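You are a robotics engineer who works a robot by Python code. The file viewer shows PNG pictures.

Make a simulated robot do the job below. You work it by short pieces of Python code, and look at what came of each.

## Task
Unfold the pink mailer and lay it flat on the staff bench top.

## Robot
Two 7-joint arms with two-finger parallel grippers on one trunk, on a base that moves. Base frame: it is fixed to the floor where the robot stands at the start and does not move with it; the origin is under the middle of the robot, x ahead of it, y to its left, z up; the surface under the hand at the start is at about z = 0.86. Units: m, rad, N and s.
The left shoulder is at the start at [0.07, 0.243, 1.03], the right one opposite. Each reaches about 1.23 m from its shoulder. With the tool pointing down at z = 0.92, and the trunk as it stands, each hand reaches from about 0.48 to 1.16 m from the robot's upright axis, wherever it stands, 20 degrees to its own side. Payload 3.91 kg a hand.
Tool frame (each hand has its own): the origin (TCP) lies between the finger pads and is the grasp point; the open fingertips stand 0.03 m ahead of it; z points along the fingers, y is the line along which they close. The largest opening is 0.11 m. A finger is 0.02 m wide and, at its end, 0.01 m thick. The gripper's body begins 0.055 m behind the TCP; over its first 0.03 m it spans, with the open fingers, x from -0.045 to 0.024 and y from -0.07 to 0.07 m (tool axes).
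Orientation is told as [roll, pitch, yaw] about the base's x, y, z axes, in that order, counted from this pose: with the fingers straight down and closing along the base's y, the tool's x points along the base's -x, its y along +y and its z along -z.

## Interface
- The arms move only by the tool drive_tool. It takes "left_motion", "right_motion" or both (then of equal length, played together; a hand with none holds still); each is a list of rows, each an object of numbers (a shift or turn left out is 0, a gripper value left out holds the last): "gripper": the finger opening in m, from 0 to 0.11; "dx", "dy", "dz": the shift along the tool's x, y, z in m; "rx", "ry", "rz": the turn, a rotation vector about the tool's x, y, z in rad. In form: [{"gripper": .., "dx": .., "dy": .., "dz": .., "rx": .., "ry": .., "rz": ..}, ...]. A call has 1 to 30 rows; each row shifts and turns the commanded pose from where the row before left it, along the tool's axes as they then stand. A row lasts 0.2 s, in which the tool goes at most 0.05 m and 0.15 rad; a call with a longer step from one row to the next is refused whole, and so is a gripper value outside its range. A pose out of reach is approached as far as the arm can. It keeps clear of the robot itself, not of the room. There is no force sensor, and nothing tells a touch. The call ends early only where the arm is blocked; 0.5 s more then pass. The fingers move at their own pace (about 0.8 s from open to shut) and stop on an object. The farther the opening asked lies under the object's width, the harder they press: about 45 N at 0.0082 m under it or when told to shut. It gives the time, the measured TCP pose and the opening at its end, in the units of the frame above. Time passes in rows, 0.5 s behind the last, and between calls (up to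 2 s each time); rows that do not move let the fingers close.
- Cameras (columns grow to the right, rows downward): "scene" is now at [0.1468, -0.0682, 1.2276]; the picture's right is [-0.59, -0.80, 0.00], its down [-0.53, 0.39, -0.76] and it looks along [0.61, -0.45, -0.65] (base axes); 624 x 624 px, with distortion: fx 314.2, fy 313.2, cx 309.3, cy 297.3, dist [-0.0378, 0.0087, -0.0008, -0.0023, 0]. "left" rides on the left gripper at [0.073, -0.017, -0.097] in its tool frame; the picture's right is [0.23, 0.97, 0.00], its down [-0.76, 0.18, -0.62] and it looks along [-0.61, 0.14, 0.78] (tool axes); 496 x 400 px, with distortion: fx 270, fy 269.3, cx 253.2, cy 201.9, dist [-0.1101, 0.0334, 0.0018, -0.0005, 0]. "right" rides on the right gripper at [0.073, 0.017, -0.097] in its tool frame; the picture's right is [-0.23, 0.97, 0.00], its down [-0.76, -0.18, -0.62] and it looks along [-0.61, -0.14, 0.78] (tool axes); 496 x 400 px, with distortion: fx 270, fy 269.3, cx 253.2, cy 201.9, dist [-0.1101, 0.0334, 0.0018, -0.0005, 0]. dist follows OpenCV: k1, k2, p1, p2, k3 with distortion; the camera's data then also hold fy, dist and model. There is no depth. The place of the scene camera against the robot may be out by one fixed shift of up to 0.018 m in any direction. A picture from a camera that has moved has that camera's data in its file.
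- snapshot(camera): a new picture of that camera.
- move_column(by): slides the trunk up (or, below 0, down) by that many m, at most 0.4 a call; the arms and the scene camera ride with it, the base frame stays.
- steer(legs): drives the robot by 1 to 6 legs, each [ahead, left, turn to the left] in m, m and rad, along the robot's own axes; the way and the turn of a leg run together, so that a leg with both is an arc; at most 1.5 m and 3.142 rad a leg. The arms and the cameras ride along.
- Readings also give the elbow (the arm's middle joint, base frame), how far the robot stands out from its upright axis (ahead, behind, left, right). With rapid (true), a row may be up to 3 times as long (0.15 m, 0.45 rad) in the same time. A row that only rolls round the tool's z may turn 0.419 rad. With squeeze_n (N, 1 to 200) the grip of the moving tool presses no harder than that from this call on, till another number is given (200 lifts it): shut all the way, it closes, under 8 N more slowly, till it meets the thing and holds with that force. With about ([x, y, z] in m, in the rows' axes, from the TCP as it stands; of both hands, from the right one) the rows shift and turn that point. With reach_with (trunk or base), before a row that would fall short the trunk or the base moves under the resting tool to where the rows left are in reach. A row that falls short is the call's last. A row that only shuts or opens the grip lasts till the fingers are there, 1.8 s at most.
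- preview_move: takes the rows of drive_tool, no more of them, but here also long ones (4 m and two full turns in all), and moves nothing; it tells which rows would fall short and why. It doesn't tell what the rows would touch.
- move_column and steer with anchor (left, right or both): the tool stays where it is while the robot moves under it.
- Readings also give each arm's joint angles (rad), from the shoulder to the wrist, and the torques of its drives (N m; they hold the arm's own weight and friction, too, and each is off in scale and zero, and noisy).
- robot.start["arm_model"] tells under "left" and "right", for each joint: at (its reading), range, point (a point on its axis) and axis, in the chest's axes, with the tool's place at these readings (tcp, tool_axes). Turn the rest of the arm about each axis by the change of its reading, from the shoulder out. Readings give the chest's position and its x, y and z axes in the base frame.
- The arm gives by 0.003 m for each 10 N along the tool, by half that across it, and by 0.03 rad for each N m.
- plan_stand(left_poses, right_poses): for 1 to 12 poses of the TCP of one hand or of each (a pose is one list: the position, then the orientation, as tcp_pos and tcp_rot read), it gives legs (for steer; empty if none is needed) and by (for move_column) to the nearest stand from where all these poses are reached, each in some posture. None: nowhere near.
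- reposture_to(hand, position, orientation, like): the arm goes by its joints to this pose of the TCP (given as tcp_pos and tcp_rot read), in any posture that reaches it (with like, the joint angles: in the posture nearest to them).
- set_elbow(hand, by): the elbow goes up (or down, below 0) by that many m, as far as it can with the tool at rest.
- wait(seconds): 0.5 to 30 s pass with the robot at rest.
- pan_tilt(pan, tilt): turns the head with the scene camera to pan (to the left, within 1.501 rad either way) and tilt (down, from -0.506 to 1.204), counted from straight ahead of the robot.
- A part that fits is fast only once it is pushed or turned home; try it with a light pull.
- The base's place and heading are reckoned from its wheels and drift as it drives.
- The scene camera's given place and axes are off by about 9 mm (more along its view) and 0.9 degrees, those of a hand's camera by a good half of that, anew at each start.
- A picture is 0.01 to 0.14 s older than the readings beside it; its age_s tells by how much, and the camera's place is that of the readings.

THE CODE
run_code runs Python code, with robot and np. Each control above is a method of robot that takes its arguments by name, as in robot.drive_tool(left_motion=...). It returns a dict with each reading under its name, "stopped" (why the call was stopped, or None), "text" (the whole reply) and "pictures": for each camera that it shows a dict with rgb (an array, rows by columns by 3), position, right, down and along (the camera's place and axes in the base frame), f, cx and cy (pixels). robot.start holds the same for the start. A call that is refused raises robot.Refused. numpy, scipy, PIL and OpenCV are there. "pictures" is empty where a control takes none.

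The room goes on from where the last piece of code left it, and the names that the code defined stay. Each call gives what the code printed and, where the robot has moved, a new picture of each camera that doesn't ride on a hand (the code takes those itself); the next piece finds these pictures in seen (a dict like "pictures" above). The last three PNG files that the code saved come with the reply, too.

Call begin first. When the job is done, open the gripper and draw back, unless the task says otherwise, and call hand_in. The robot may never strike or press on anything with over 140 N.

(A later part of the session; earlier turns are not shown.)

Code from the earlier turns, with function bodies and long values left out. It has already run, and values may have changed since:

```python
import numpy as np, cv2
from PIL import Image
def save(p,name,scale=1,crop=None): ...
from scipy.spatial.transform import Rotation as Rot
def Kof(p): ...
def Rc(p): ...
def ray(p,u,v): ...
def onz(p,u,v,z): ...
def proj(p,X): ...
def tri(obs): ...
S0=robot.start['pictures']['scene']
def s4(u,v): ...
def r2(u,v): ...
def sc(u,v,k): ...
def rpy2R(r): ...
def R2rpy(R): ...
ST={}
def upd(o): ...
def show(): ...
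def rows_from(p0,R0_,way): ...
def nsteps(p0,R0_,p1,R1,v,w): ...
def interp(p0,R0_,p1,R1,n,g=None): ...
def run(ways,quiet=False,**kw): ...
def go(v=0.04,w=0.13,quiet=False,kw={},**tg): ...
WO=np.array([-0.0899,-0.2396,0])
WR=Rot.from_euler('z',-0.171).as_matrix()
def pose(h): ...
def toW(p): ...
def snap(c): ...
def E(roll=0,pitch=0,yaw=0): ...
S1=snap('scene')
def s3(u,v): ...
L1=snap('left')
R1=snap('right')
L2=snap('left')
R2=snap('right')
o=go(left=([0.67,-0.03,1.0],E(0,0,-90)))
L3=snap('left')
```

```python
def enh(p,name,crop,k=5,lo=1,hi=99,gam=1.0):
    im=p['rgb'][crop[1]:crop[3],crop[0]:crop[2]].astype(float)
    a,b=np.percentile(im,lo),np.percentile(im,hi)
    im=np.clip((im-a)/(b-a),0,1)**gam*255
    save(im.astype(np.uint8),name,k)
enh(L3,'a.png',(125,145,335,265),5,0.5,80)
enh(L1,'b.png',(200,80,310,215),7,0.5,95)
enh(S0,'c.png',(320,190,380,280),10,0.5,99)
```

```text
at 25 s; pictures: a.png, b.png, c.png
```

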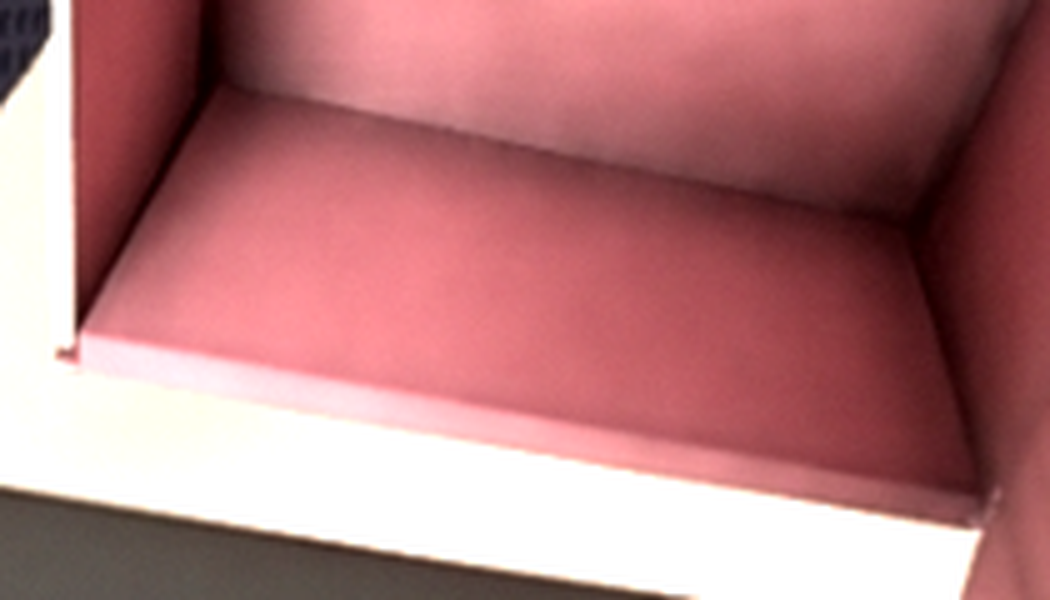

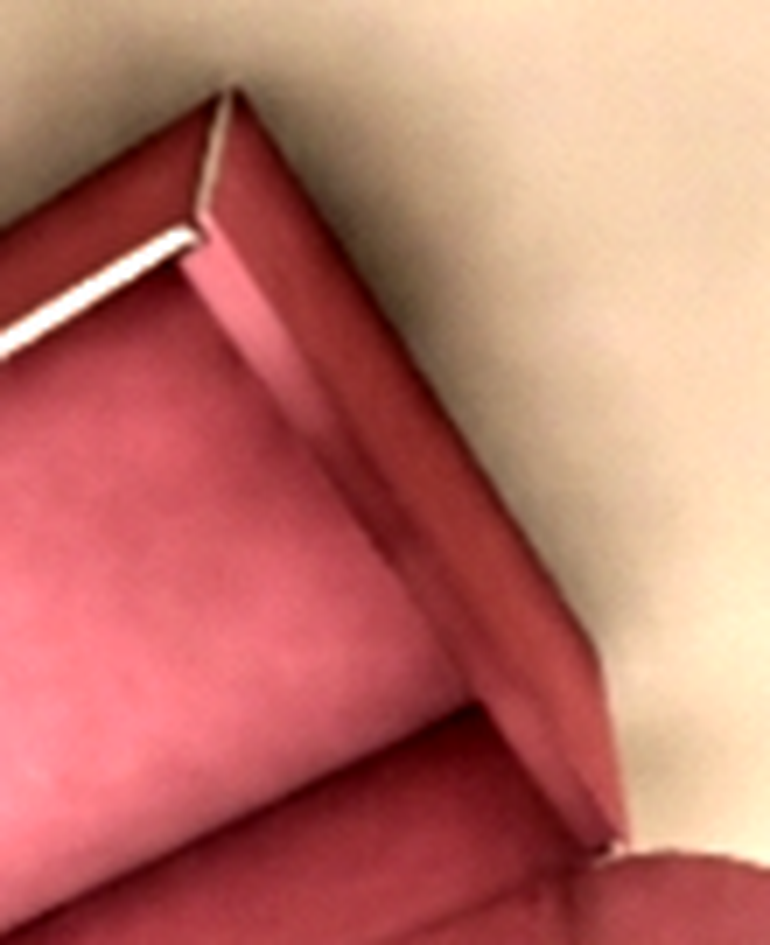

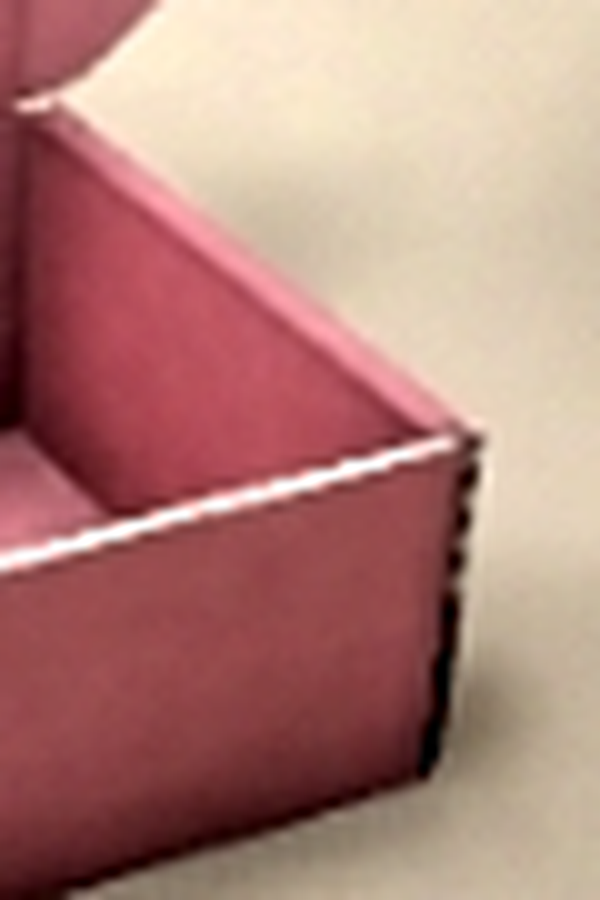

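```python
o=go(left=([0.64,0.0,1.08],E(0,0,-90)))
o=go(left=([0.57,0.12,1.05],E(0,-25,0)),right=([0.57,-0.16,1.05],E(0,-25,0)))
L4=snap('left');R4=snap('right')
o=go(left=([0.575,0.135,0.94],E(0,-30,0)),right=([0.575,-0.11,0.94],E(0,-30,0)))
L5=snap('left');R5=snap('right')
save(L4,'a.png',2);save(L5,'b.png',2);save(R5,'c.png',2)
```

```text
left t 26.6 at [0.6371 0.0016 1.0807] err mm [-2.9  1.6  0.7] rot err [-0.002 -0.     0.002] w 0.1099 q [ 1.66  0.56 -1.56  2.04  1.65 -1.58 -0.08]
left t 30.2 at [0.5727 0.1186 1.0512] err mm [ 2.7 -1.4  1.2] rot err [0.003 0.003 0.002] w 0.1099 q [ 1.59  0.83 -1.57  2.43  1.14 -1.58  1.6 ]
right t 30.2 at [ 0.5712 -0.1577  1.0516] err mm [1.2 2.3 1.6] rot err [ 0.     0.001 -0.003] w 0.11 q [-0.95  2.34  0.91  2.47  1.21 -1.15  1.71]
left t 32.1 at [0.5762 0.1358 0.9392] err mm [ 1.2  0.8 -0.8] rot err [-0.007  0.001 -0.003] w 0.1099 q [ 1.42  0.87 -1.72  2.43  0.77 -1.48  1.63]
right t 32.1 at [ 0.575  -0.1116  0.9409] err mm [-0.  -1.6  0.9] rot err [ 0.003  0.002 -0.002] w 0.11 q [-1.16  2.54  0.82  2.43  0.83 -1.16  2.03]
at 32 s; pictures: scene, a.png, b.png, c.png
```

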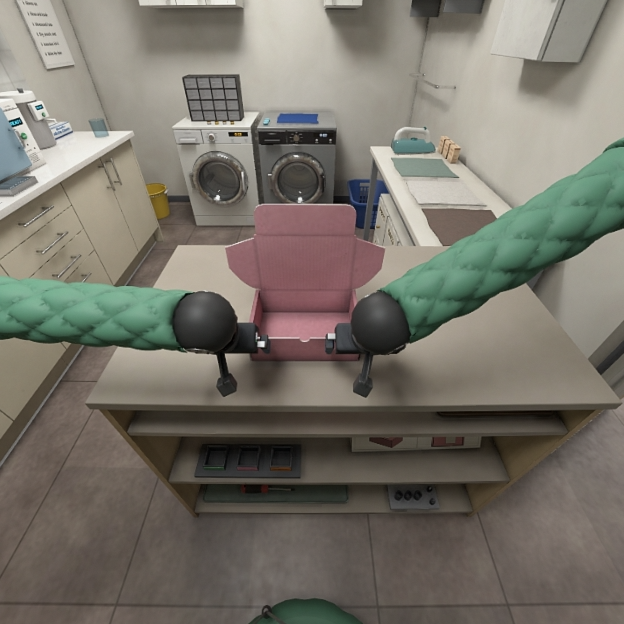

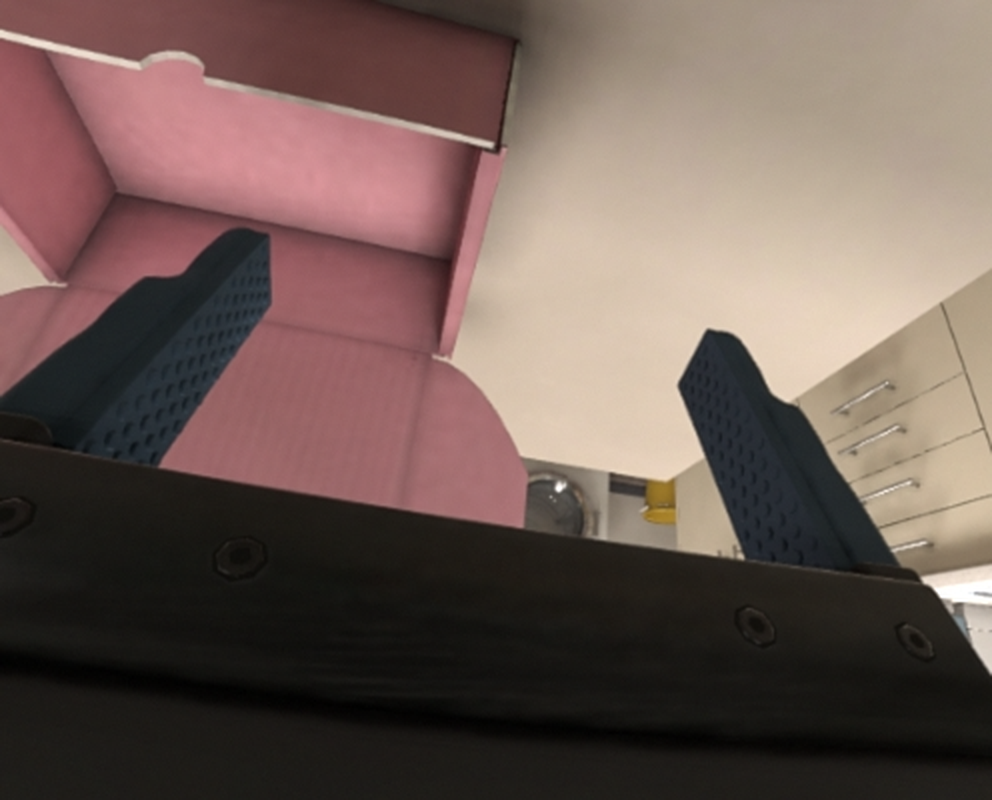

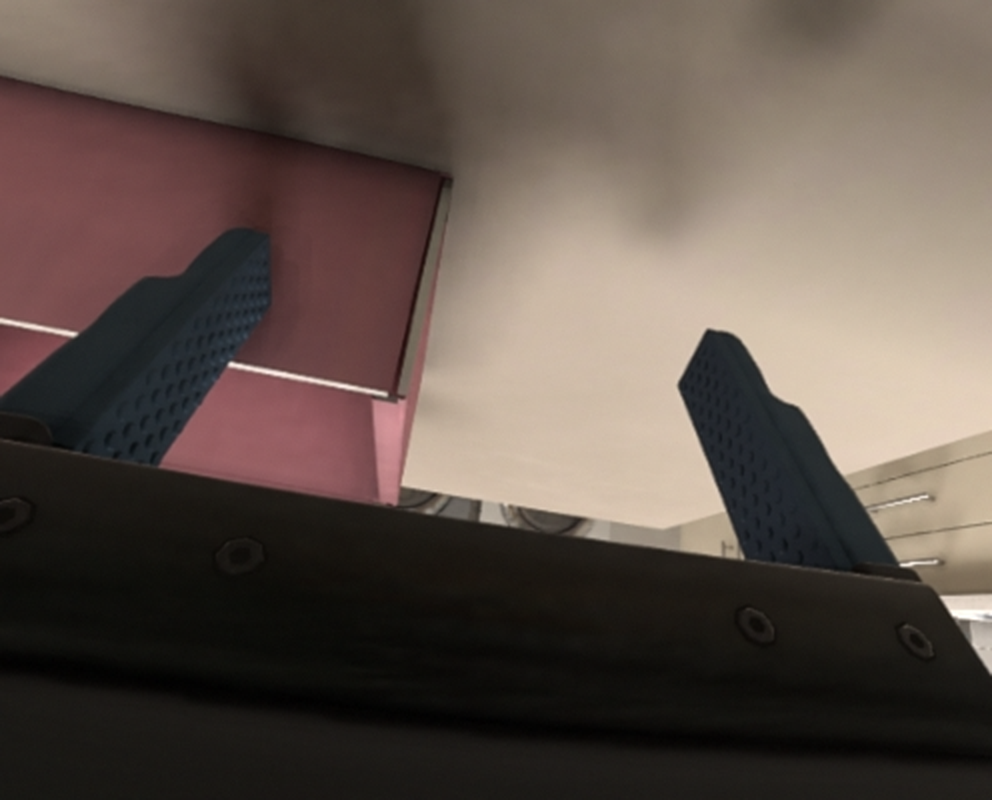

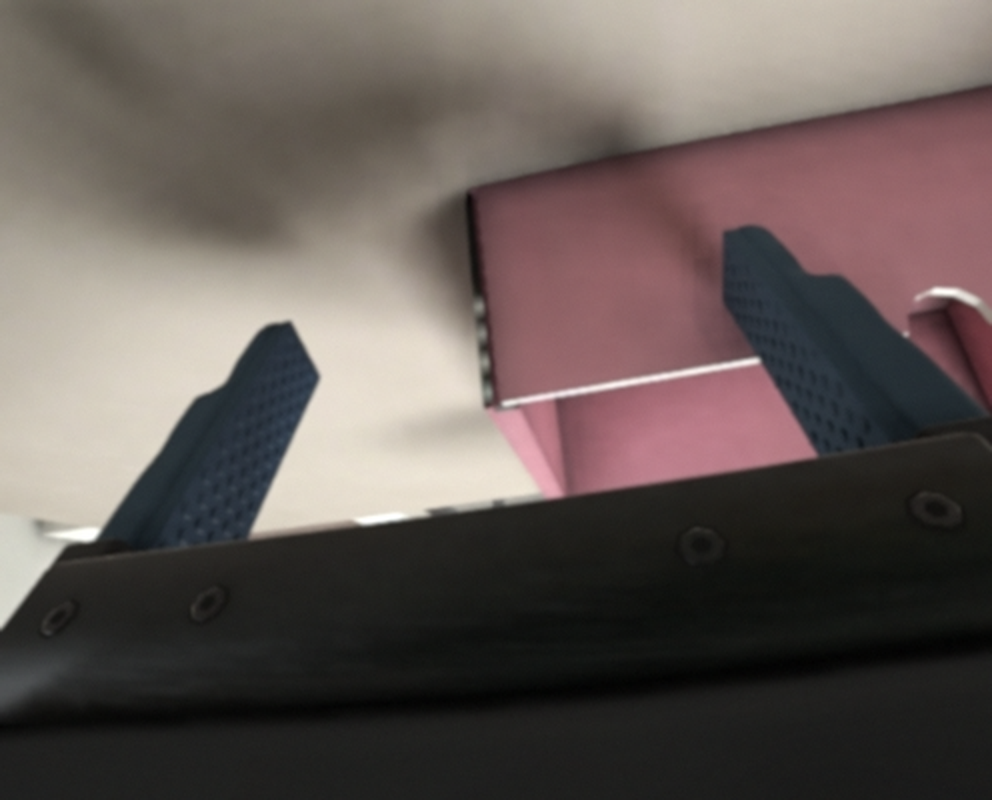

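```python
from scipy.optimize import least_squares
V=dict(L1=L1,L2=L2,L3=L3,L4=L4,L5=L5,R1=R1,R2=R2,R4=R4,R5=R5,S1=S1)
OB=dict(
NL=dict(L1=(322,307),L2=(364,200),L3=(274,66),L4=(205,79),R1=(712,318),S1=(418,623)),
NR=dict(L1=(299,320),L2=(358,245),L3=(273,154),L4=(139,66),R1=(692,302),R5=(908,334),S1=(448,623)),
FTL=dict(L1=(454,227),L4=(493,146),L5=(388,396),S1=(265,623)),
FTR=dict(L2=(346,414),L3=(276,428),R1=(559,214),R2=(583,378),R5=(502,404),S1=(602,623)),
BR=dict(L1=(355,447),L2=(584,386),L3=(619,378),L4=(117,192),S1=(567,545)),
FR=dict(L2=(380,343),L3=(336,322)),
BL=dict(L2=(722,42),R1=(652,443),S1=(308,545)),
OFL=dict(L1=(466,185),L4=(519,41),L5=(451,178),S1=(272,690)),
OFR=dict(R1=(549,176),R2=(573,321),R5=(469,191),S1=(598,690)),
WL=dict(L1=(692,503),S1=(196,353)),
WR=dict(R1=(311,482),R2=(293,478),S1=(674,353)),
SBR=dict(L2=(596,466),L3=(641,502),L4=(52,281),R1=(430,385),R2=(376,403)),
TBL=dict(L1=(980,446),L4=(671,480),L5=(664,528),S1=(53,346)),
)
def corr(p,c):
    q=dict(p); R=Rc(p); q['position']=p['position']+R@c[:3]; R2_=R@Rot.from_rotvec(c[3:]).as_matrix()
    q['right'],q['down'],q['along']=R2_.T; return q
def pix(vn,uv): return s3(*uv) if vn=='S1' else r2(*uv)
names=list(OB)
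X0=np.array([tri([(V[vn],*pix(vn,uv)) for vn,uv in OB[n].items()])[0] for n in names])
vn_=list(V)
def res(x,det=False):
    c=dict(left=x[:6],right=x[6:12],scene=x[12:18]); X=x[18:18+3*len(names)].reshape(-1,3); dv=x[18+3*len(names):].reshape(-1,6)
    Vc={k:corr(p,c[p['cam']]+dv[i]) for i,(k,p) in enumerate(V.items())}
    r_=[]
    for n,Xi in zip(names,X):
        for vn,uv in OB[n].items():
            e=proj(Vc[vn],Xi)[0]-pix(vn,uv); r_+=list(e/0.7)
            if det and np.abs(e).max()>1.2: print(n,vn,e)
    r_+=list(x[:3]/.004)+list(x[3:6]/.008)+list(x[6:9]/.004)+list(x[9:12]/.008)+list(x[12:15]/.012)+list(x[15:18]/.012)
    r_+=list((dv/np.array([.0008]*3+[.002]*3)).ravel())
    return np.array(r_)
sol=least_squares(res,np.r_[np.zeros(18),X0.ravel(),np.zeros(6*len(V))],loss='soft_l1',x_scale=0.01)
x=sol.x; res(x,True); print(x[:18].reshape(3,6))
cov=np.linalg.inv(sol.jac.T@sol.jac); sd=np.sqrt(np.diag(cov)); print(sd[:18].reshape(3,6))
PT=dict(zip(names,x[18:18+3*len(names)].reshape(-1,3)))
for i,n in enumerate(names): print(n,PT[n],sd[18+3*i:21+3*i])
CAL=dict(left=x[:6],right=x[6:12],scene=x[12:18])
# fingertips in tool frame
for h,p,pts in(('left',L3,[(270,235),(271,303),(710,330),(679,385)]),('right',R2,[(724,233),(724,298),(290,321),(320,376)])):
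    q=corr(p,CAL[h]); P,R=p['tcp']
    for uv in pts:
        o_,d_=ray(q,*r2(*uv)); o_=R.T@(o_-P); d_=R.T@d_; print(h,uv,o_+d_*(0.03-o_[2])/d_[2])
```

```text
NR L1 [-0.9592  1.2118]
BR L3 [-0.4902  2.9398]
SBR R2 [0.0179 1.7397]
[[ 0.0043  0.0005  0.0093 -0.0082 -0.006  -0.0051]
 [ 0.0023  0.0023  0.0062 -0.0085 -0.0047 -0.0061]
 [ 0.0078  0.0054  0.0091 -0.0083  0.0112  0.0094]]
[[0.0016 0.0021 0.0018 0.005  0.0041 0.0045]
 [0.0018 0.0027 0.002  0.0056 0.0051 0.0061]
 [0.0044 0.0051 0.0044 0.0071 0.0064 0.0058]]
NL [0.6006 0.0101 0.9362] [0.0011 0.0008 0.0027]
NR [ 0.6    -0.0116  0.9369] [0.0011 0.0008 0.0026]
FTL [0.6024 0.1128 0.9368] [0.0014 0.0012 0.0024]
FTR [ 0.599  -0.1155  0.937 ] [0.0011 0.0011 0.0026]
BR [ 0.7484 -0.1128  0.8657] [0.002  0.0019 0.0037]
FR [ 0.6061 -0.1026  0.8761] [0.0029 0.0087 0.0133]
BL [0.7496 0.1046 0.8688] [0.0022 0.0015 0.0037]
OFL [0.6014 0.1162 0.8642] [0.0018 0.0013 0.003 ]
OFR [ 0.599  -0.1184  0.8628] [0.0014 0.0012 0.0029]
WL [0.7583 0.1687 1.0535] [0.0049 0.0017 0.0042]
WR [ 0.7524 -0.1747  1.0558] [0.0018 0.0017 0.003 ]
SBR [ 0.7516 -0.1222  0.9361] [0.0016 0.0015 0.0028]
TBL [1.078  0.4225 0.863 ] [0.0071 0.0047 0.0049]
left (270, 235) [ 0.009 -0.058  0.03 ]
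left (271, 303) [-0.0096 -0.0582  0.03  ]
left (710, 330) [0.009  0.0539 0.03  ]
left (679, 385) [-0.0097  0.0535  0.03  ]
right (724, 233) [0.0093 0.0583 0.03  ]
right (724, 298) [-0.0088  0.0583  0.03  ]
right (290, 321) [ 0.0101 -0.0553  0.03  ]
right (320, 376) [-0.0088 -0.0552  0.03  ]
at 32 s; pictures: none, as the robot has not moved
```

```python
FT=[('left',L3,[((270,235),(1,-1)),((271,303),(-1,-1)),((710,330),(1,1)),((679,385),(-1,1))]),('right',R2,[((724,233),(1,1)),((724,298),(-1,1)),((290,321),(1,-1)),((320,376),(-1,-1))])]
def res2(x,det=False):
    r_=list(res(x[:-2],det)); hw,zt=x[-2:]
    for k,(h,p,pts) in enumerate(FT):
        q=corr(p,x[6*k:6*k+6]); P,R=p['tcp']
        for uv,(sx,sy) in pts:
            e=proj(q,P+R@np.array([sx*hw,sy*0.055,zt]))[0]-r2(*uv); r_+=list(e/0.8)
            if det: print(h,e)
    r_+=[(hw-0.0095)/.001,(zt-0.03)/.001]
    return np.array(r_)
sol=least_squares(res2,np.r_[x,0.0095,0.03],loss='soft_l1',x_scale=0.01)
x2=sol.x; res2(x2,True); print(x2[:18].reshape(3,6),x2[-2:])
PT=dict(zip(names,x2[18:18+3*len(names)].reshape(-1,3)))
for n in names: print(n,PT[n])
CAL=dict(left=x2[:6],right=x2[6:12],scene=x2[12:18])
def snap(c):
    p=toW(robot.snapshot(camera=c)['pictures'][c]); p['cam']=c
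    if c!='scene': p['tcp']=pose(c)
    return corr(p,CAL[c])
enh(L5,'a.png',(170,75,250,260),5,0.5,99)
enh(L4,'b.png',(200,10,280,190),5,0.5,99)
```

```text
NR L1 [-1.1332  1.5853]
BR L3 [-0.5486  2.9948]
SBR R2 [-0.2235  1.7203]
left [-0.0033  0.1908]
left [ 0.4204 -0.0077]
left [-0.3781  0.0816]
left [ 0.508  -0.0382]
right [-0.228  -0.4976]
right [-0.4145  0.92  ]
right [0.3251 0.1296]
right [-0.0308 -0.0132]
[[ 0.0065  0.0006  0.0111 -0.0078 -0.0068 -0.0055]
 [ 0.001   0.0024  0.0103 -0.0089 -0.0047 -0.0096]
 [ 0.0075  0.0046  0.0108 -0.0089  0.0111  0.0086]] [0.0091 0.0295]
NL [0.603  0.01   0.9341]
NR [ 0.6025 -0.0119  0.935 ]
FTL [0.6043 0.114  0.9356]
FTR [ 0.6015 -0.1153  0.9356]
BR [ 0.7504 -0.1125  0.8647]
FR [ 0.6083 -0.1032  0.8737]
BL [0.7519 0.1045 0.8669]
OFL [0.6033 0.1172 0.8626]
OFR [ 0.6015 -0.1185  0.8618]
WL [0.7611 0.1696 1.0516]
WR [ 0.7531 -0.174   1.0549]
SBR [ 0.7533 -0.1216  0.9352]
TBL [1.0794 0.423  0.8617]
at 32 s; pictures: a.png, b.png
```

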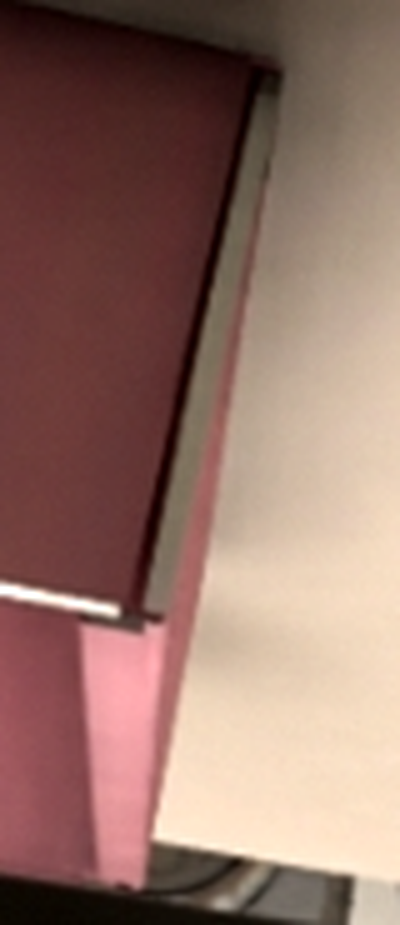

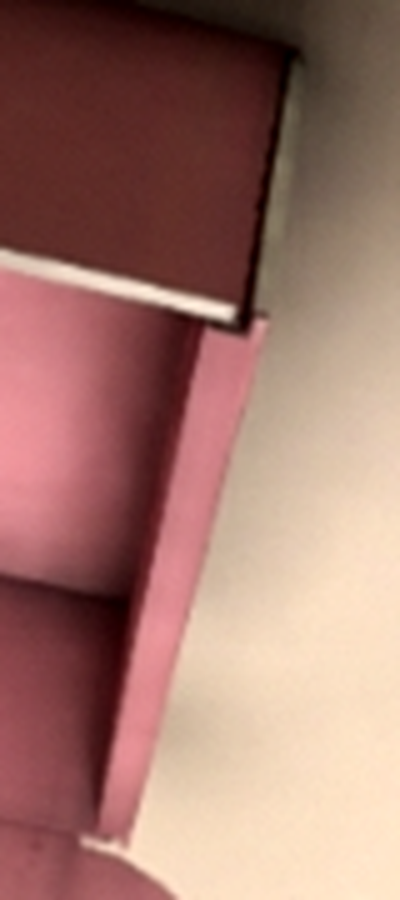

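```python
o=go(left=([0.575,0.135,1.02],E(0,-20,0),0.04),right=([0.575,-0.115,1.02],E(0,-20,0),0.04))
o=go(left=([0.677,0.113,1.0],E()),right=([0.677,-0.116,1.0],E()))
o=go(v=0.015,left=([0.677,0.113,0.962],E()),right=([0.677,-0.116,0.962],E()))
La=snap('left');Ra=snap('right')
def overlay(p,name,polys,k=2,crop=None,pts=()):
    im=p['rgb']
    c=crop or (0,0,im.shape[1],im.shape[0])
    im=cv2.resize(np.ascontiguousarray(im[c[1]:c[3],c[0]:c[2]]),None,fx=k,fy=k,interpolation=cv2.INTER_CUBIC)
    for pl in polys:
        pl=np.array(pl,float)
        for a,b in zip(pl[:-1],pl[1:]):
            X=a+(b-a)*np.linspace(0,1,12)[:,None]
            cc=(X-p['position'])@Rc(p); ok=(cc[:,2]>0.02)&(np.hypot(cc[:,0],cc[:,1])<1.6*cc[:,2])
            if ok.sum()<2: continue
            uv=(proj(p,X[ok])-c[:2]+.5)*k-.5
            cv2.polylines(im,[np.round(uv*16).astype(np.int32)],False,(0,255,0),1,cv2.LINE_AA,4)
    for X in pts:
        uv=(proj(p,X)[0]-c[:2]+.5)*k-.5; cv2.circle(im,tuple(int(round(t)) for t in uv),3,(255,255,0),1)
    Image.fromarray(im).save(name)
zt=0.9355
spL=[[0.604,0.1195,zt],[0.755,0.118,zt],[0.755,0.108,zt],[0.604,0.1095,zt],[0.604,0.1195,zt]]
spR=[[0.602,-0.1205,zt],[0.753,-0.122,zt],[0.753,-0.112,zt],[0.602,-0.1105,zt],[0.602,-0.1205,zt]]
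overlay(La,'a.png',[spL]);overlay(Ra,'b.png',[spR])
```

```text
left t 33.2 at [0.5758 0.1333 1.02  ] err mm [ 0.8 -1.7 -0. ] rot err [ 0.003 -0.003  0.004] w 0.0399 q [ 1.55  0.86 -1.62  2.4   1.16 -1.54  1.56]
right t 33.2 at [ 0.5724 -0.1146  1.0196] err mm [-2.6  0.4 -0.4] rot err [-0.003 -0.004  0.008] w 0.0399 q [-0.98  2.5   0.86  2.4   1.25 -1.06  1.77]
left t 34.9 at [0.6776 0.1122 0.9981] err mm [ 0.6 -0.8 -1.9] rot err [ 0.002 -0.    -0.006] w 0.0399 q [ 1.52  0.74 -1.58  2.03  1.51 -1.55  1.29]
right t 34.9 at [ 0.6791 -0.1183  0.9973] err mm [ 2.1 -2.3 -2.7] rot err [0.001 0.002 0.001] w 0.0399 q [-1.08  2.53  0.9   2.04  1.78 -1.08  1.25]
left t 36.7 at [0.6753 0.1133 0.963 ] err mm [-1.7  0.3  1. ] rot err [0.002 0.002 0.003] w 0.0399 q [ 1.48  0.74 -1.6   2.03  1.46 -1.52  1.3 ]
right t 36.7 at [ 0.6775 -0.1162  0.9628] err mm [ 0.5 -0.2  0.8] rot err [0.001 0.002 0.001] w 0.0399 q [-1.12  2.56  0.87  2.03  1.74 -1.03  1.27]
at 37 s; pictures: scene, a.png, b.png
```

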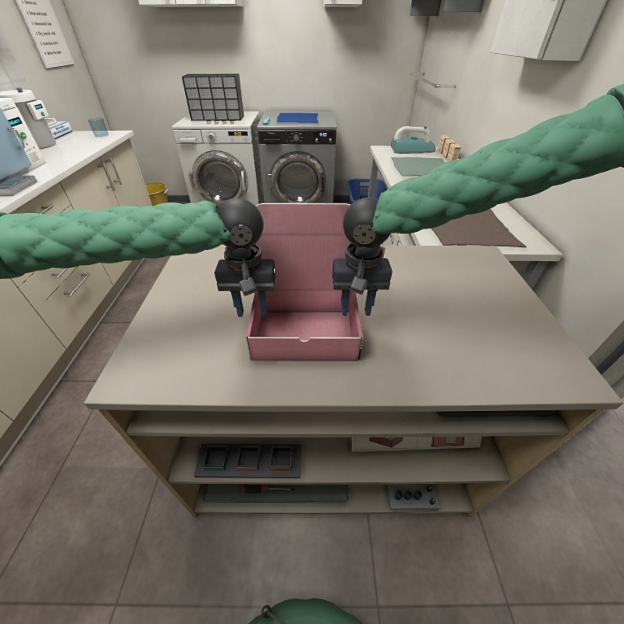

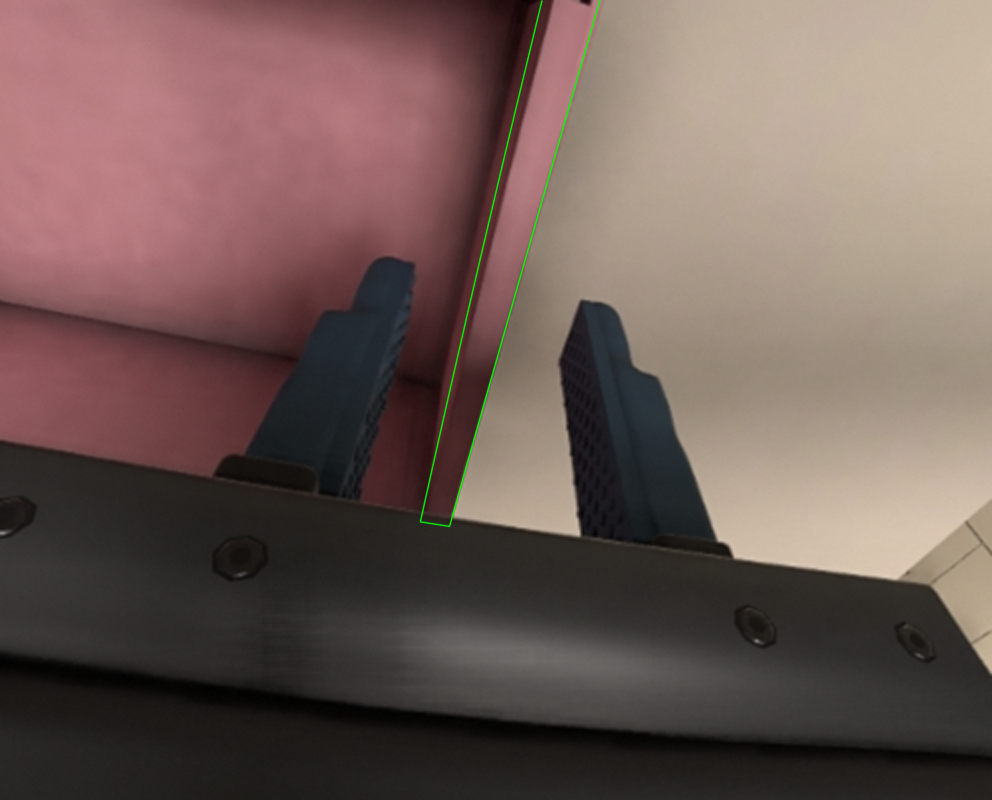

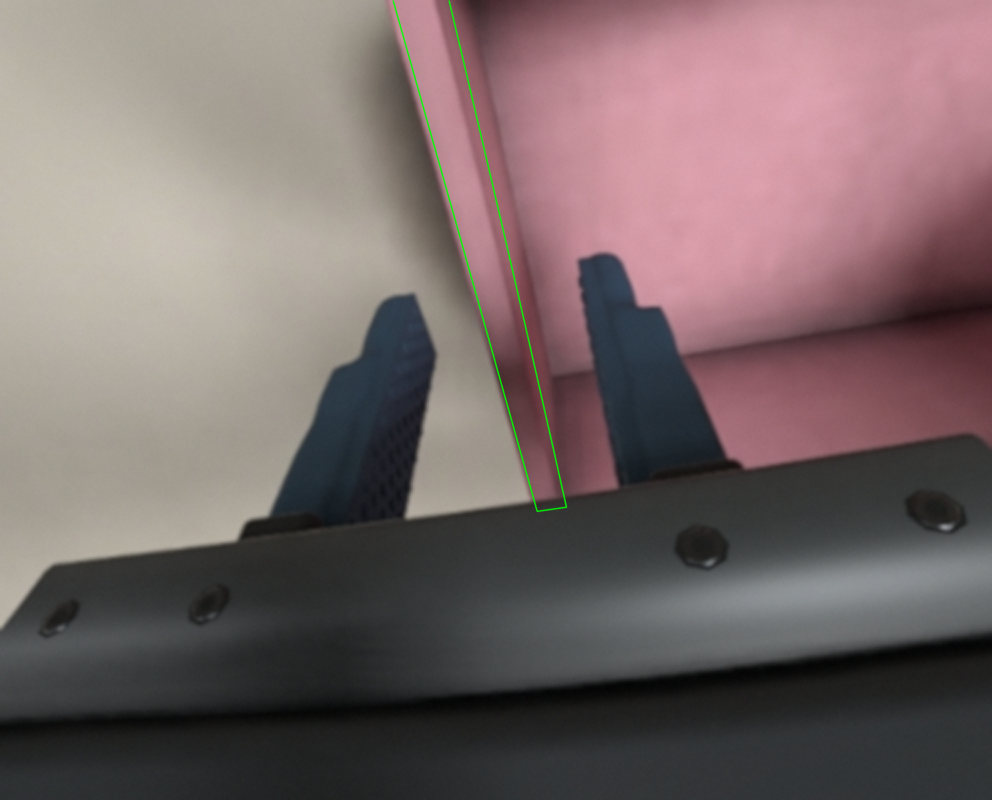

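```python
CMD={h:pose(h) for h in('left','right')}
LOG=[]
def run(ways,quiet=False,free=0.0,**kw):
    n=max(len(w) for w in ways.values())
    ways={h:list(w)+[w[-1]]*(n-len(w)) for h,w in ways.items()}
    ok=True
    for i in range(0,n,30):
        args={h+'_motion':rows_from(*CMD[h],w[i:i+30]) for h,w in ways.items()}
        o=upd(robot.drive_tool(**args,**kw))
        for h,w in ways.items(): CMD[h]=tuple(w[i:i+30][-1][:2])
        extra=[ln for ln in o['text'].split('\n') if not any(ln.startswith(k+':') for k in ST)]
        if extra: print('!!',extra)
        if o['stopped'] or any('short' in e or 'reach' in e for e in extra):
            print('STOP',o['stopped']); ok=False
            for h in ways: CMD[h]=pose(h)
            break
    for h,w in ways.items():
        p,R=pose(h); ep=p-w[-1][0]; er=Rot.from_matrix(R@w[-1][1].T).as_rotvec()
        if not quiet: print(h[0],'t',ST['t'],'at',p,'err',np.round(ep*1000,1),'rot',np.round(er,3),'w',ST[h+'_width'],'q',np.round(ST[h+'_joint angles'],2),'tau',np.round(ST[h+'_joint torques'],1))
        if ok and free: CMD[h]=(CMD[h][0]+free*ep,Rot.from_rotvec(free*er).as_matrix()@CMD[h][1])
    o['ok']=ok
    return o
def go(v=0.04,w=0.13,quiet=False,free=0.0,kw={},**tg):
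    T={}
    for h,t in tg.items():
        p0,R0_=CMD[h]; T[h]=(p0,R0_,p0 if t[0] is None else np.array(t[0],float),R0_ if t[1] is None else t[1],t[2] if len(t)>2 else None)
    n=max(nsteps(*t[:4],v,w) for t in T.values())
    return run({h:interp(*t[:4],n,t[4]) for h,t in T.items()},quiet,free,**kw)
errs={h:[] for h in CMD}
for k in range(8):
    z=0.975 if k%2==0 else 0.965
    go(left=([0.677,0.1135,z],E()),right=([0.677,-0.117,z],E()))
    for h in CMD: errs[h].append(np.r_[pose(h)[0]-CMD[h][0],Rot.from_matrix(pose(h)[1]@CMD[h][1].T).as_rotvec()])
for h in CMD: print(h,np.mean(errs[h],0),np.std(errs[h],0))
```

```text
l t 37.4 at [0.6773 0.1147 0.9755] err [0.3 1.2 0.5] rot [0.002 0.002 0.003] w 0.0399 q [ 1.5   0.74 -1.6   2.03  1.48 -1.52  1.29] tau [39.7  2.3 18.7  1.2  0.  -0.3  0.1]
r t 37.4 at [ 0.6754 -0.1165  0.9767] err [-1.6  0.5  1.7] rot [-0.003 -0.004 -0.008] w 0.0399 q [-1.11  2.54  0.89  2.04  1.74 -1.05  1.28] tau [35.1  8.7 11.3 -3.4 -0.1 -0.2 -0. ]
l t 38.0 at [0.6769 0.1132 0.964 ] err [-0.1 -0.3 -1. ] rot [0.002 0.002 0.003] w 0.0399 q [ 1.48  0.74 -1.6   2.03  1.47 -1.52  1.29] tau [39.5  2.9 19.5  1.5 -0.2 -0.2  0.5]
r t 38.0 at [ 0.6765 -0.1154  0.9665] err [-0.5  1.6  1.5] rot [-0.003 -0.004 -0.008] w 0.0399 q [-1.12  2.55  0.88  2.04  1.73 -1.04  1.29] tau [36.2  6.5 10.4 -3.  -0.1 -0.1 -0.1]
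l t 38.5 at [0.6755 0.1132 0.9772] err [-1.5 -0.3  2.2] rot [0.002 0.002 0.003] w 0.0399 q [ 1.49  0.74 -1.6   2.03  1.48 -1.53  1.29] tau [37.   2.8 18.9  0.2 -0.3 -0.3  0.6]
r t 38.5 at [ 0.6747 -0.1147  0.9773] err [-2.3  2.3  2.3] rot [-0.003 -0.004 -0.008] w 0.0399 q [-1.11  2.55  0.88  2.04  1.74 -1.05  1.28] tau [35.   8.5 11.  -4.2 -0.1 -0.2 -0.1]
l t 39.3 at [0.6774 0.1147 0.9657] err [0.4 1.2 0.7] rot [0.002 0.002 0.003] w 0.0399 q [ 1.48  0.74 -1.6   2.03  1.46 -1.52  1.29] tau [39.3  3.  20.   1.3 -0.3  0.2  0.4]
r t 39.3 at [ 0.6748 -0.1148  0.9659] err [-2.2  2.2  0.9] rot [-0.003 -0.004 -0.008] w 0.0399 q [-1.12  2.55  0.88  2.04  1.73 -1.03  1.29] tau [36.5  7.2 10.9 -4.  -0.1 -0.2 -0.2]
l t 40.0 at [0.6759 0.1143 0.9758] err [-1.1  0.8  0.8] rot [0.002 0.002 0.003] w 0.0399 q [ 1.49  0.74 -1.59  2.03  1.48 -1.53  1.29] tau [39.4  1.5 20.3  1.4 -0.2 -0.1  0.1]
r t 40.0 at [ 0.6749 -0.1153  0.9766] err [-2.1  1.7  1.6] rot [-0.003 -0.004 -0.008] w 0.0399 q [-1.1   2.55  0.88  2.04  1.74 -1.04  1.28] tau [35.5  7.8 11.2 -4.3 -0.1 -0.2 -0. ]
l t 40.6 at [0.6766 0.1147 0.9657] err [-0.4  1.2  0.7] rot [0.002 0.002 0.003] w 0.0399 q [ 1.49  0.74 -1.6   2.03  1.47 -1.52  1.29] tau [41.4  2.2 20.6  1.7  0.  -0.5  0.3]
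r t 40.6 at [ 0.6763 -0.114   0.9652] err [-0.7  3.   0.2] rot [-0.003 -0.004 -0.008] w 0.0399 q [-1.12  2.55  0.88  2.04  1.73 -1.04  1.29] tau [36.4  6.7 11.3 -3.1 -0.1 -0.2 -0.2]
l t 41.2 at [0.6765 0.113  0.9754] err [-0.5 -0.5  0.4] rot [0.002 0.002 0.003] w 0.0399 q [ 1.5   0.74 -1.6   2.03  1.48 -1.53  1.29] tau [39.6  1.1 19.   0.5 -0.3 -0.4  0.5]
r t 41.2 at [ 0.6749 -0.1165  0.9761] err [-2.1  0.5  1.1] rot [-0.003 -0.004 -0.008] w 0.0399 q [-1.11  2.54  0.89  2.04  1.74 -1.05  1.28] tau [35.7  8.4 11.9 -3.9 -0.1 -0.2 -0.2]
l t 41.8 at [0.6786 0.1165 0.9643] err [ 1.6  3.  -0.7] rot [0.002 0.002 0.003] w 0.0399 q [ 1.48  0.74 -1.6   2.03  1.47 -1.52  1.29] tau [39.8  4.3 18.3  2.4 -0.4 -0.5  0.6]
r t 41.8 at [ 0.6772 -0.1139  0.9651] err [0.2 3.1 0.1] rot [-0.003 -0.004 -0.008] w 0.0399 q [-1.12  2.55  0.88  2.04  1.73 -1.04  1.29] tau [36.6  6.3 10.3 -2.8 -0.2 -0.1  0.1]
left [-0.0002  0.0008  0.0004  0.002   0.002   0.003 ] [0.0009 0.0011 0.0009 0.     0.     0.    ]
right [-0.0014  0.0019  0.0012 -0.003  -0.004  -0.008 ] [0.0009 0.0009 0.0007 0.     0.     0.    ]
at 42 s; pictures: scene
```

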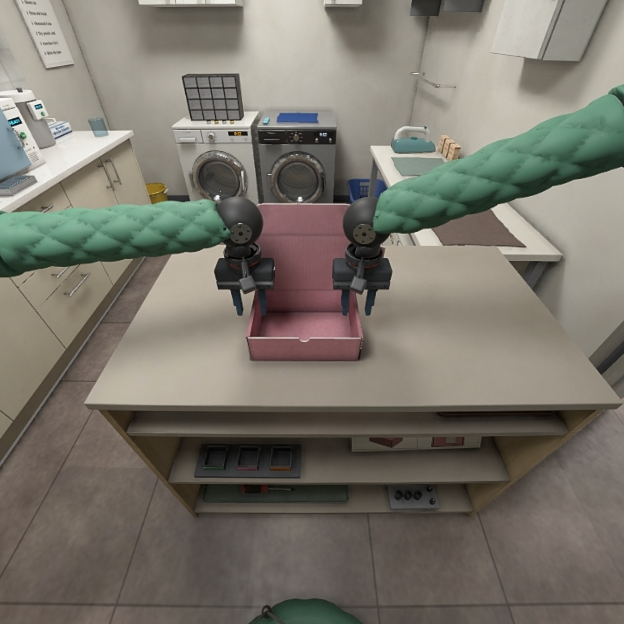

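```python
for h in CMD:
    m=np.mean(errs[h],0); CMD[h]=(CMD[h][0]+m[:3],Rot.from_rotvec(m[3:]*0.5).as_matrix()@CMD[h][1])
go(v=0.015,left=([0.677,0.114,0.94],E(0,0,-0.6)),right=([0.677,-0.117,0.9612],E(0,0,-0.6)))
def grip(n=None,**g):
    kw={} if n is None else dict(squeeze_n=n)
    return run({h:[(*CMD[h],w)] for h,w in g.items()},**kw)
grip(15,left=0.0)
grip(15,right=0.0)
La=snap('left');Ra=snap('right');Sa=snap('scene')
save(La,'a.png',2);save(Ra,'b.png',2);save(Sa,'c.png',5,(215,250,405,380))
```

```text
l t 42.8 at [0.6762 0.1129 0.9401] err [-0.8 -1.1  0.1] rot [-0.005  0.    -0.002] w 0.0399 q [ 1.48  0.74 -1.63  2.02  1.45 -1.48  1.28] tau [41.4  1.7 19.1  2.5 -0.   0.   0.3]
r t 42.8 at [ 0.6756 -0.1173  0.9613] err [-1.4 -0.3  0.1] rot [-0.004 -0.002 -0.004] w 0.0399 q [-1.12  2.55  0.88  2.04  1.74 -1.04  1.29] tau [35.4  8.2 11.  -4.  -0.1 -0.1 -0.2]
l t 45.9 at [0.6762 0.113  0.9404] err [-0.8 -1.   0.4] rot [-0.007  0.003 -0.003] w 0.0092 q [ 1.48  0.74 -1.63  2.02  1.45 -1.48  1.27] tau [39.   3.5 19.3  2.1 -0.4 -0.1  0.5]
r t 48.5 at [ 0.6759 -0.117   0.9612] err [-1.1  0.  -0. ] rot [-0.006  0.    -0.003] w 0.009 q [-1.11  2.55  0.88  2.04  1.74 -1.04  1.28] tau [37.2  7.7 11.1 -4.2  0.  -0.1 -0.2]
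at 49 s; pictures: scene, a.png, b.png, c.png
```

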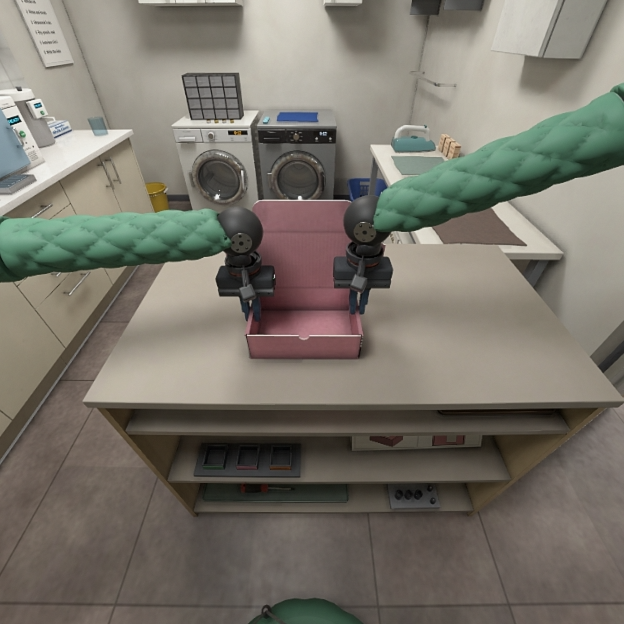

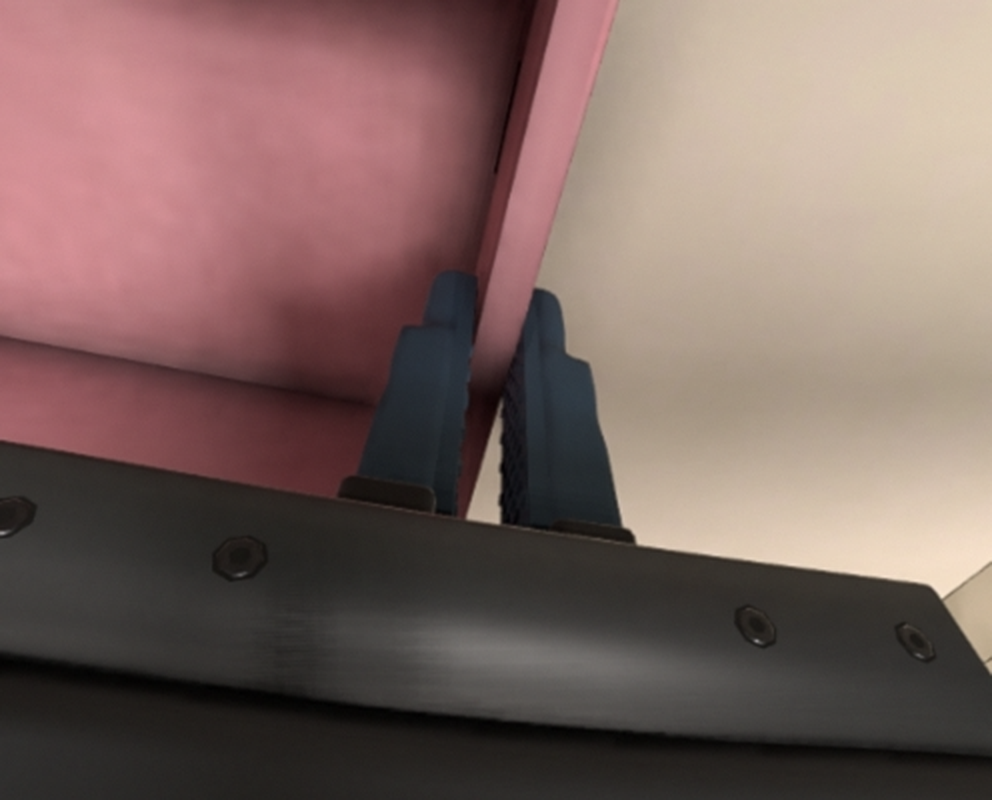

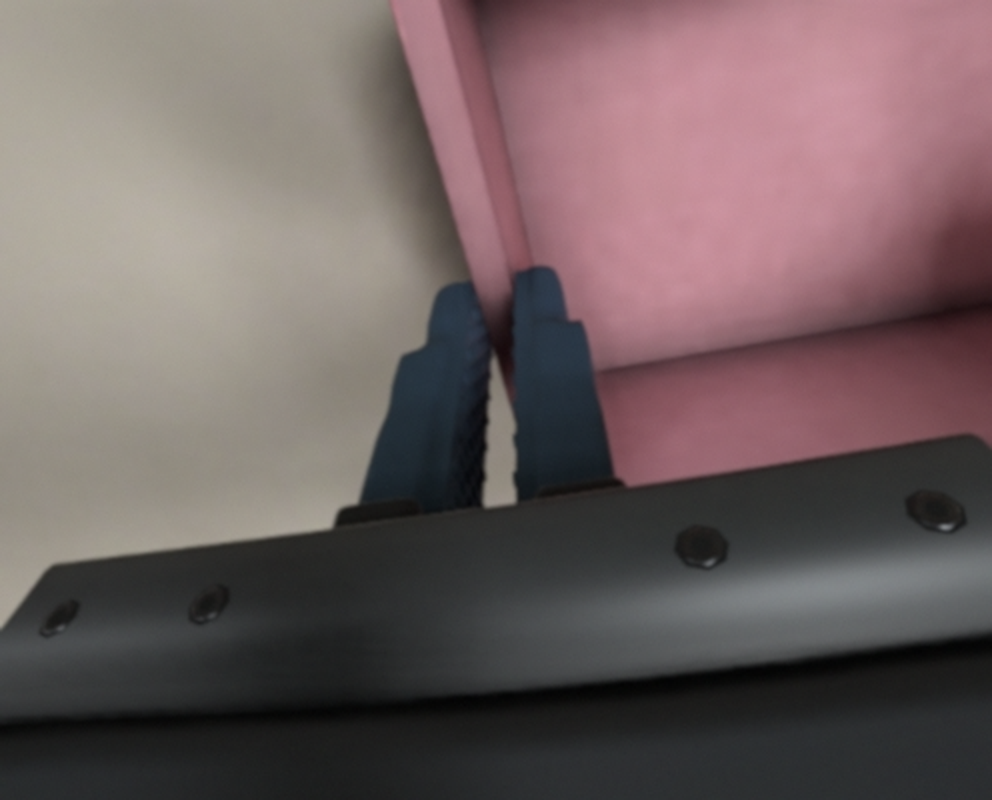

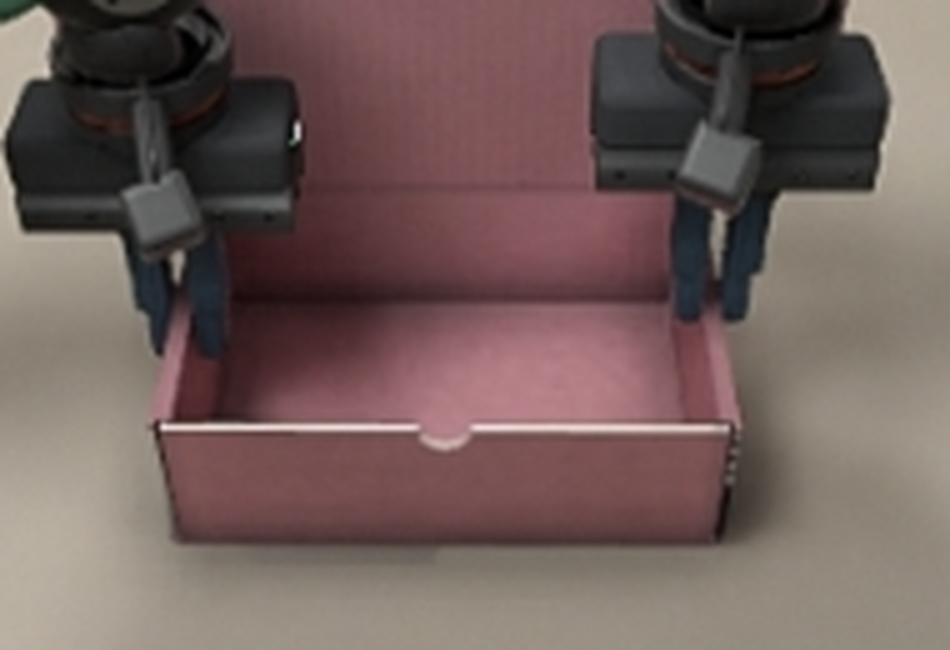

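```python
def arc(h,c,axis,deg,n=None,g=None,shift=(0,0,0),start=None):
    p0,R0_=start or CMD[h]; c=np.array(c,float); axis=np.array(axis,float); axis/=np.linalg.norm(axis)
    n=n or max(1,int(np.ceil(abs(deg)/4)))
    out=[]
    for t in np.arange(1,n+1)/n:
        Q=Rot.from_rotvec(axis*np.radians(deg)*t).as_matrix()
        out.append((c+Q@(p0-c)+np.array(shift)*t,Q@R0_,g))
    return out
ax=np.array([1,-0.0105,0])
def look(crop=(215,250,405,380),k=5):
    global La,Ra,Sa
    La=snap('left');Ra=snap('right');Sa=snap('scene')
    save(La,'a.png',2,(0,0,496,300));save(Ra,'b.png',2,(0,0,496,300));save(Sa,'c.png',k,crop)
grip(25,right=0.0)
run({'right':arc('right',[0.677,-0.120,0.934],ax,15,n=6)})
look()
```

```text
r t 48.8 at [ 0.676  -0.117   0.9613] err [-1.   0.   0.1] rot [-0.006  0.    -0.003] w 0.009 q [-1.11  2.55  0.88  2.04  1.74 -1.04  1.28] tau [36.2  7.8 11.6 -3.4 -0.   0.  -0.1]
r t 50.4 at [ 0.6767 -0.1253  0.9604] err [-0.2 -1.1 -0.6] rot [-0.001 -0.003 -0.001] w 0.0092 q [-1.14  2.42  0.89  2.06  1.8  -0.85  1.15] tau [34.5  8.2 11.5 -2.5 -0.   0.1  0. ]
at 50 s; pictures: scene, a.png, b.png, c.png
```

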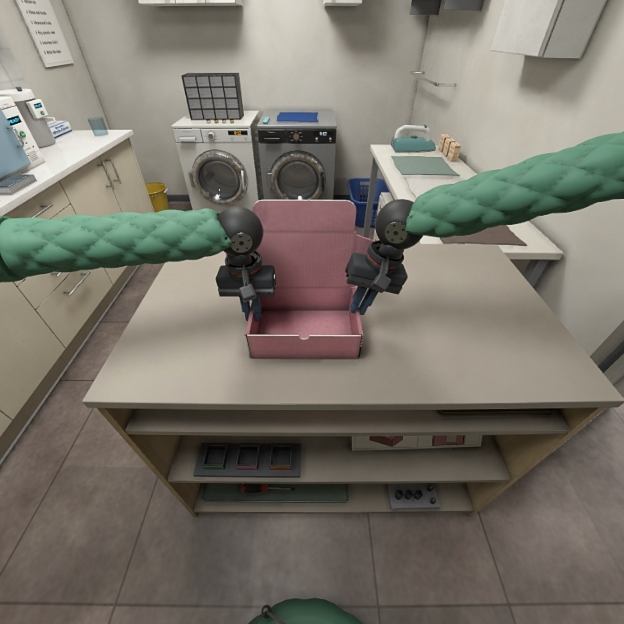

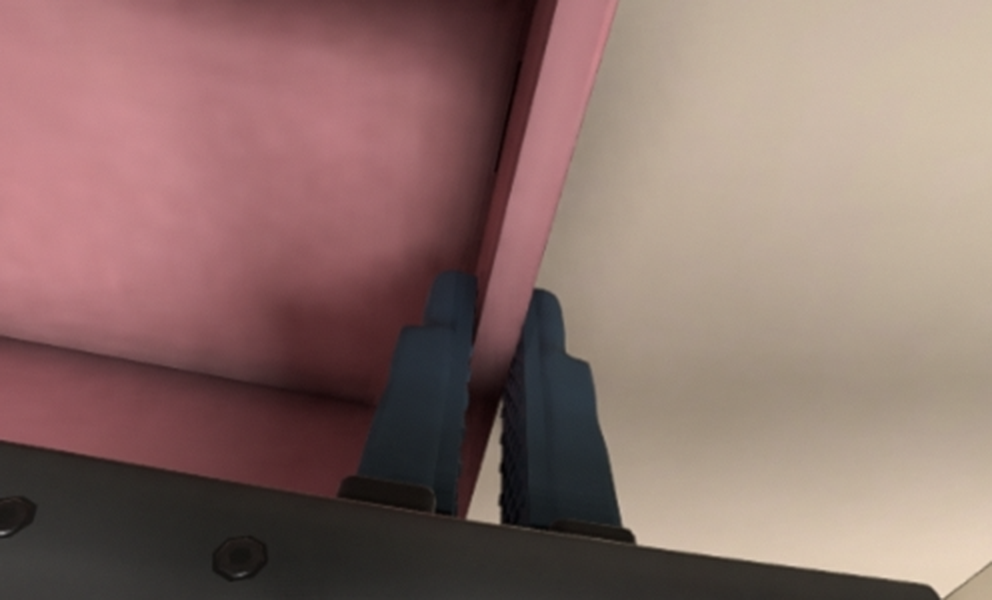

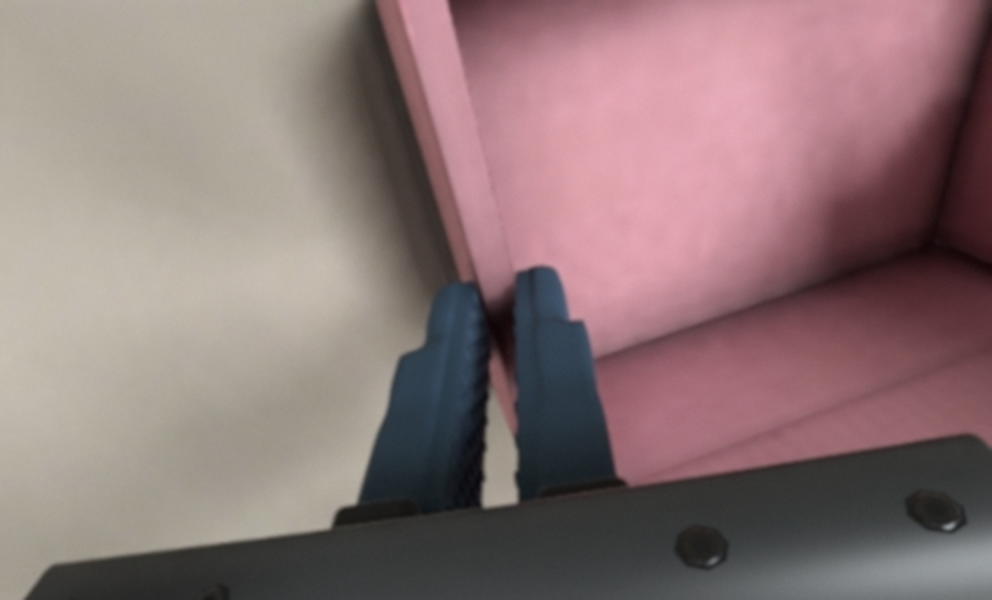

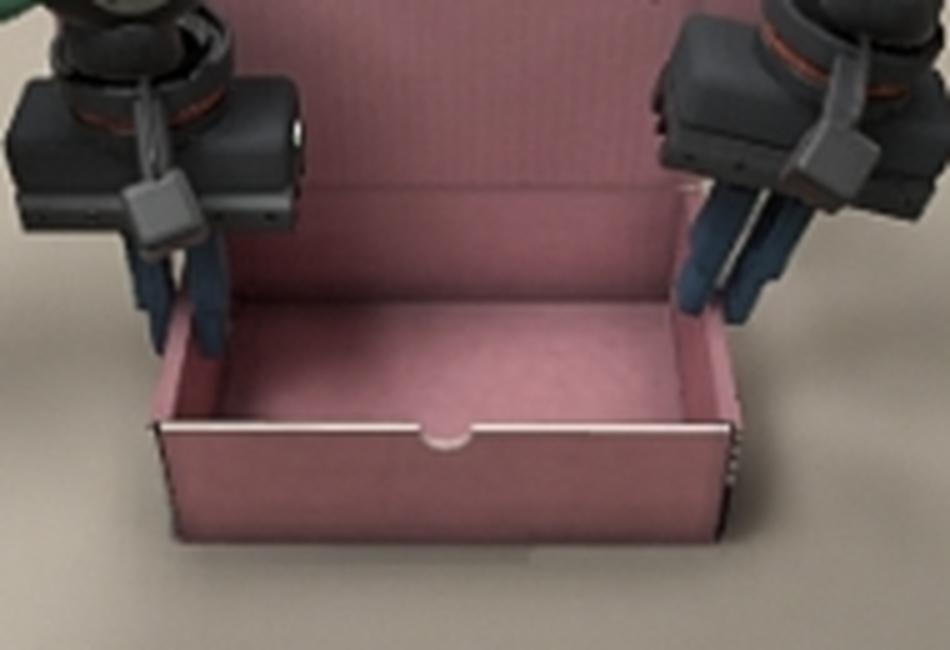

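```python
run({'right':arc('right',[0.677,-0.120,0.934],ax,15,n=6)})
look()
```

```text
r t 52.7 at [ 0.6776 -0.1314  0.9608] err [ 0.8 -0.4  1.7] rot [-0.009 -0.001 -0.004] w 0.0099 q [-1.14  2.34  0.84  2.06  2.   -0.62  0.91] tau [33.  13.2 11.4 -1.6  0.2  0.4  0.1]
at 53 s; pictures: scene, a.png, b.png, c.png
```

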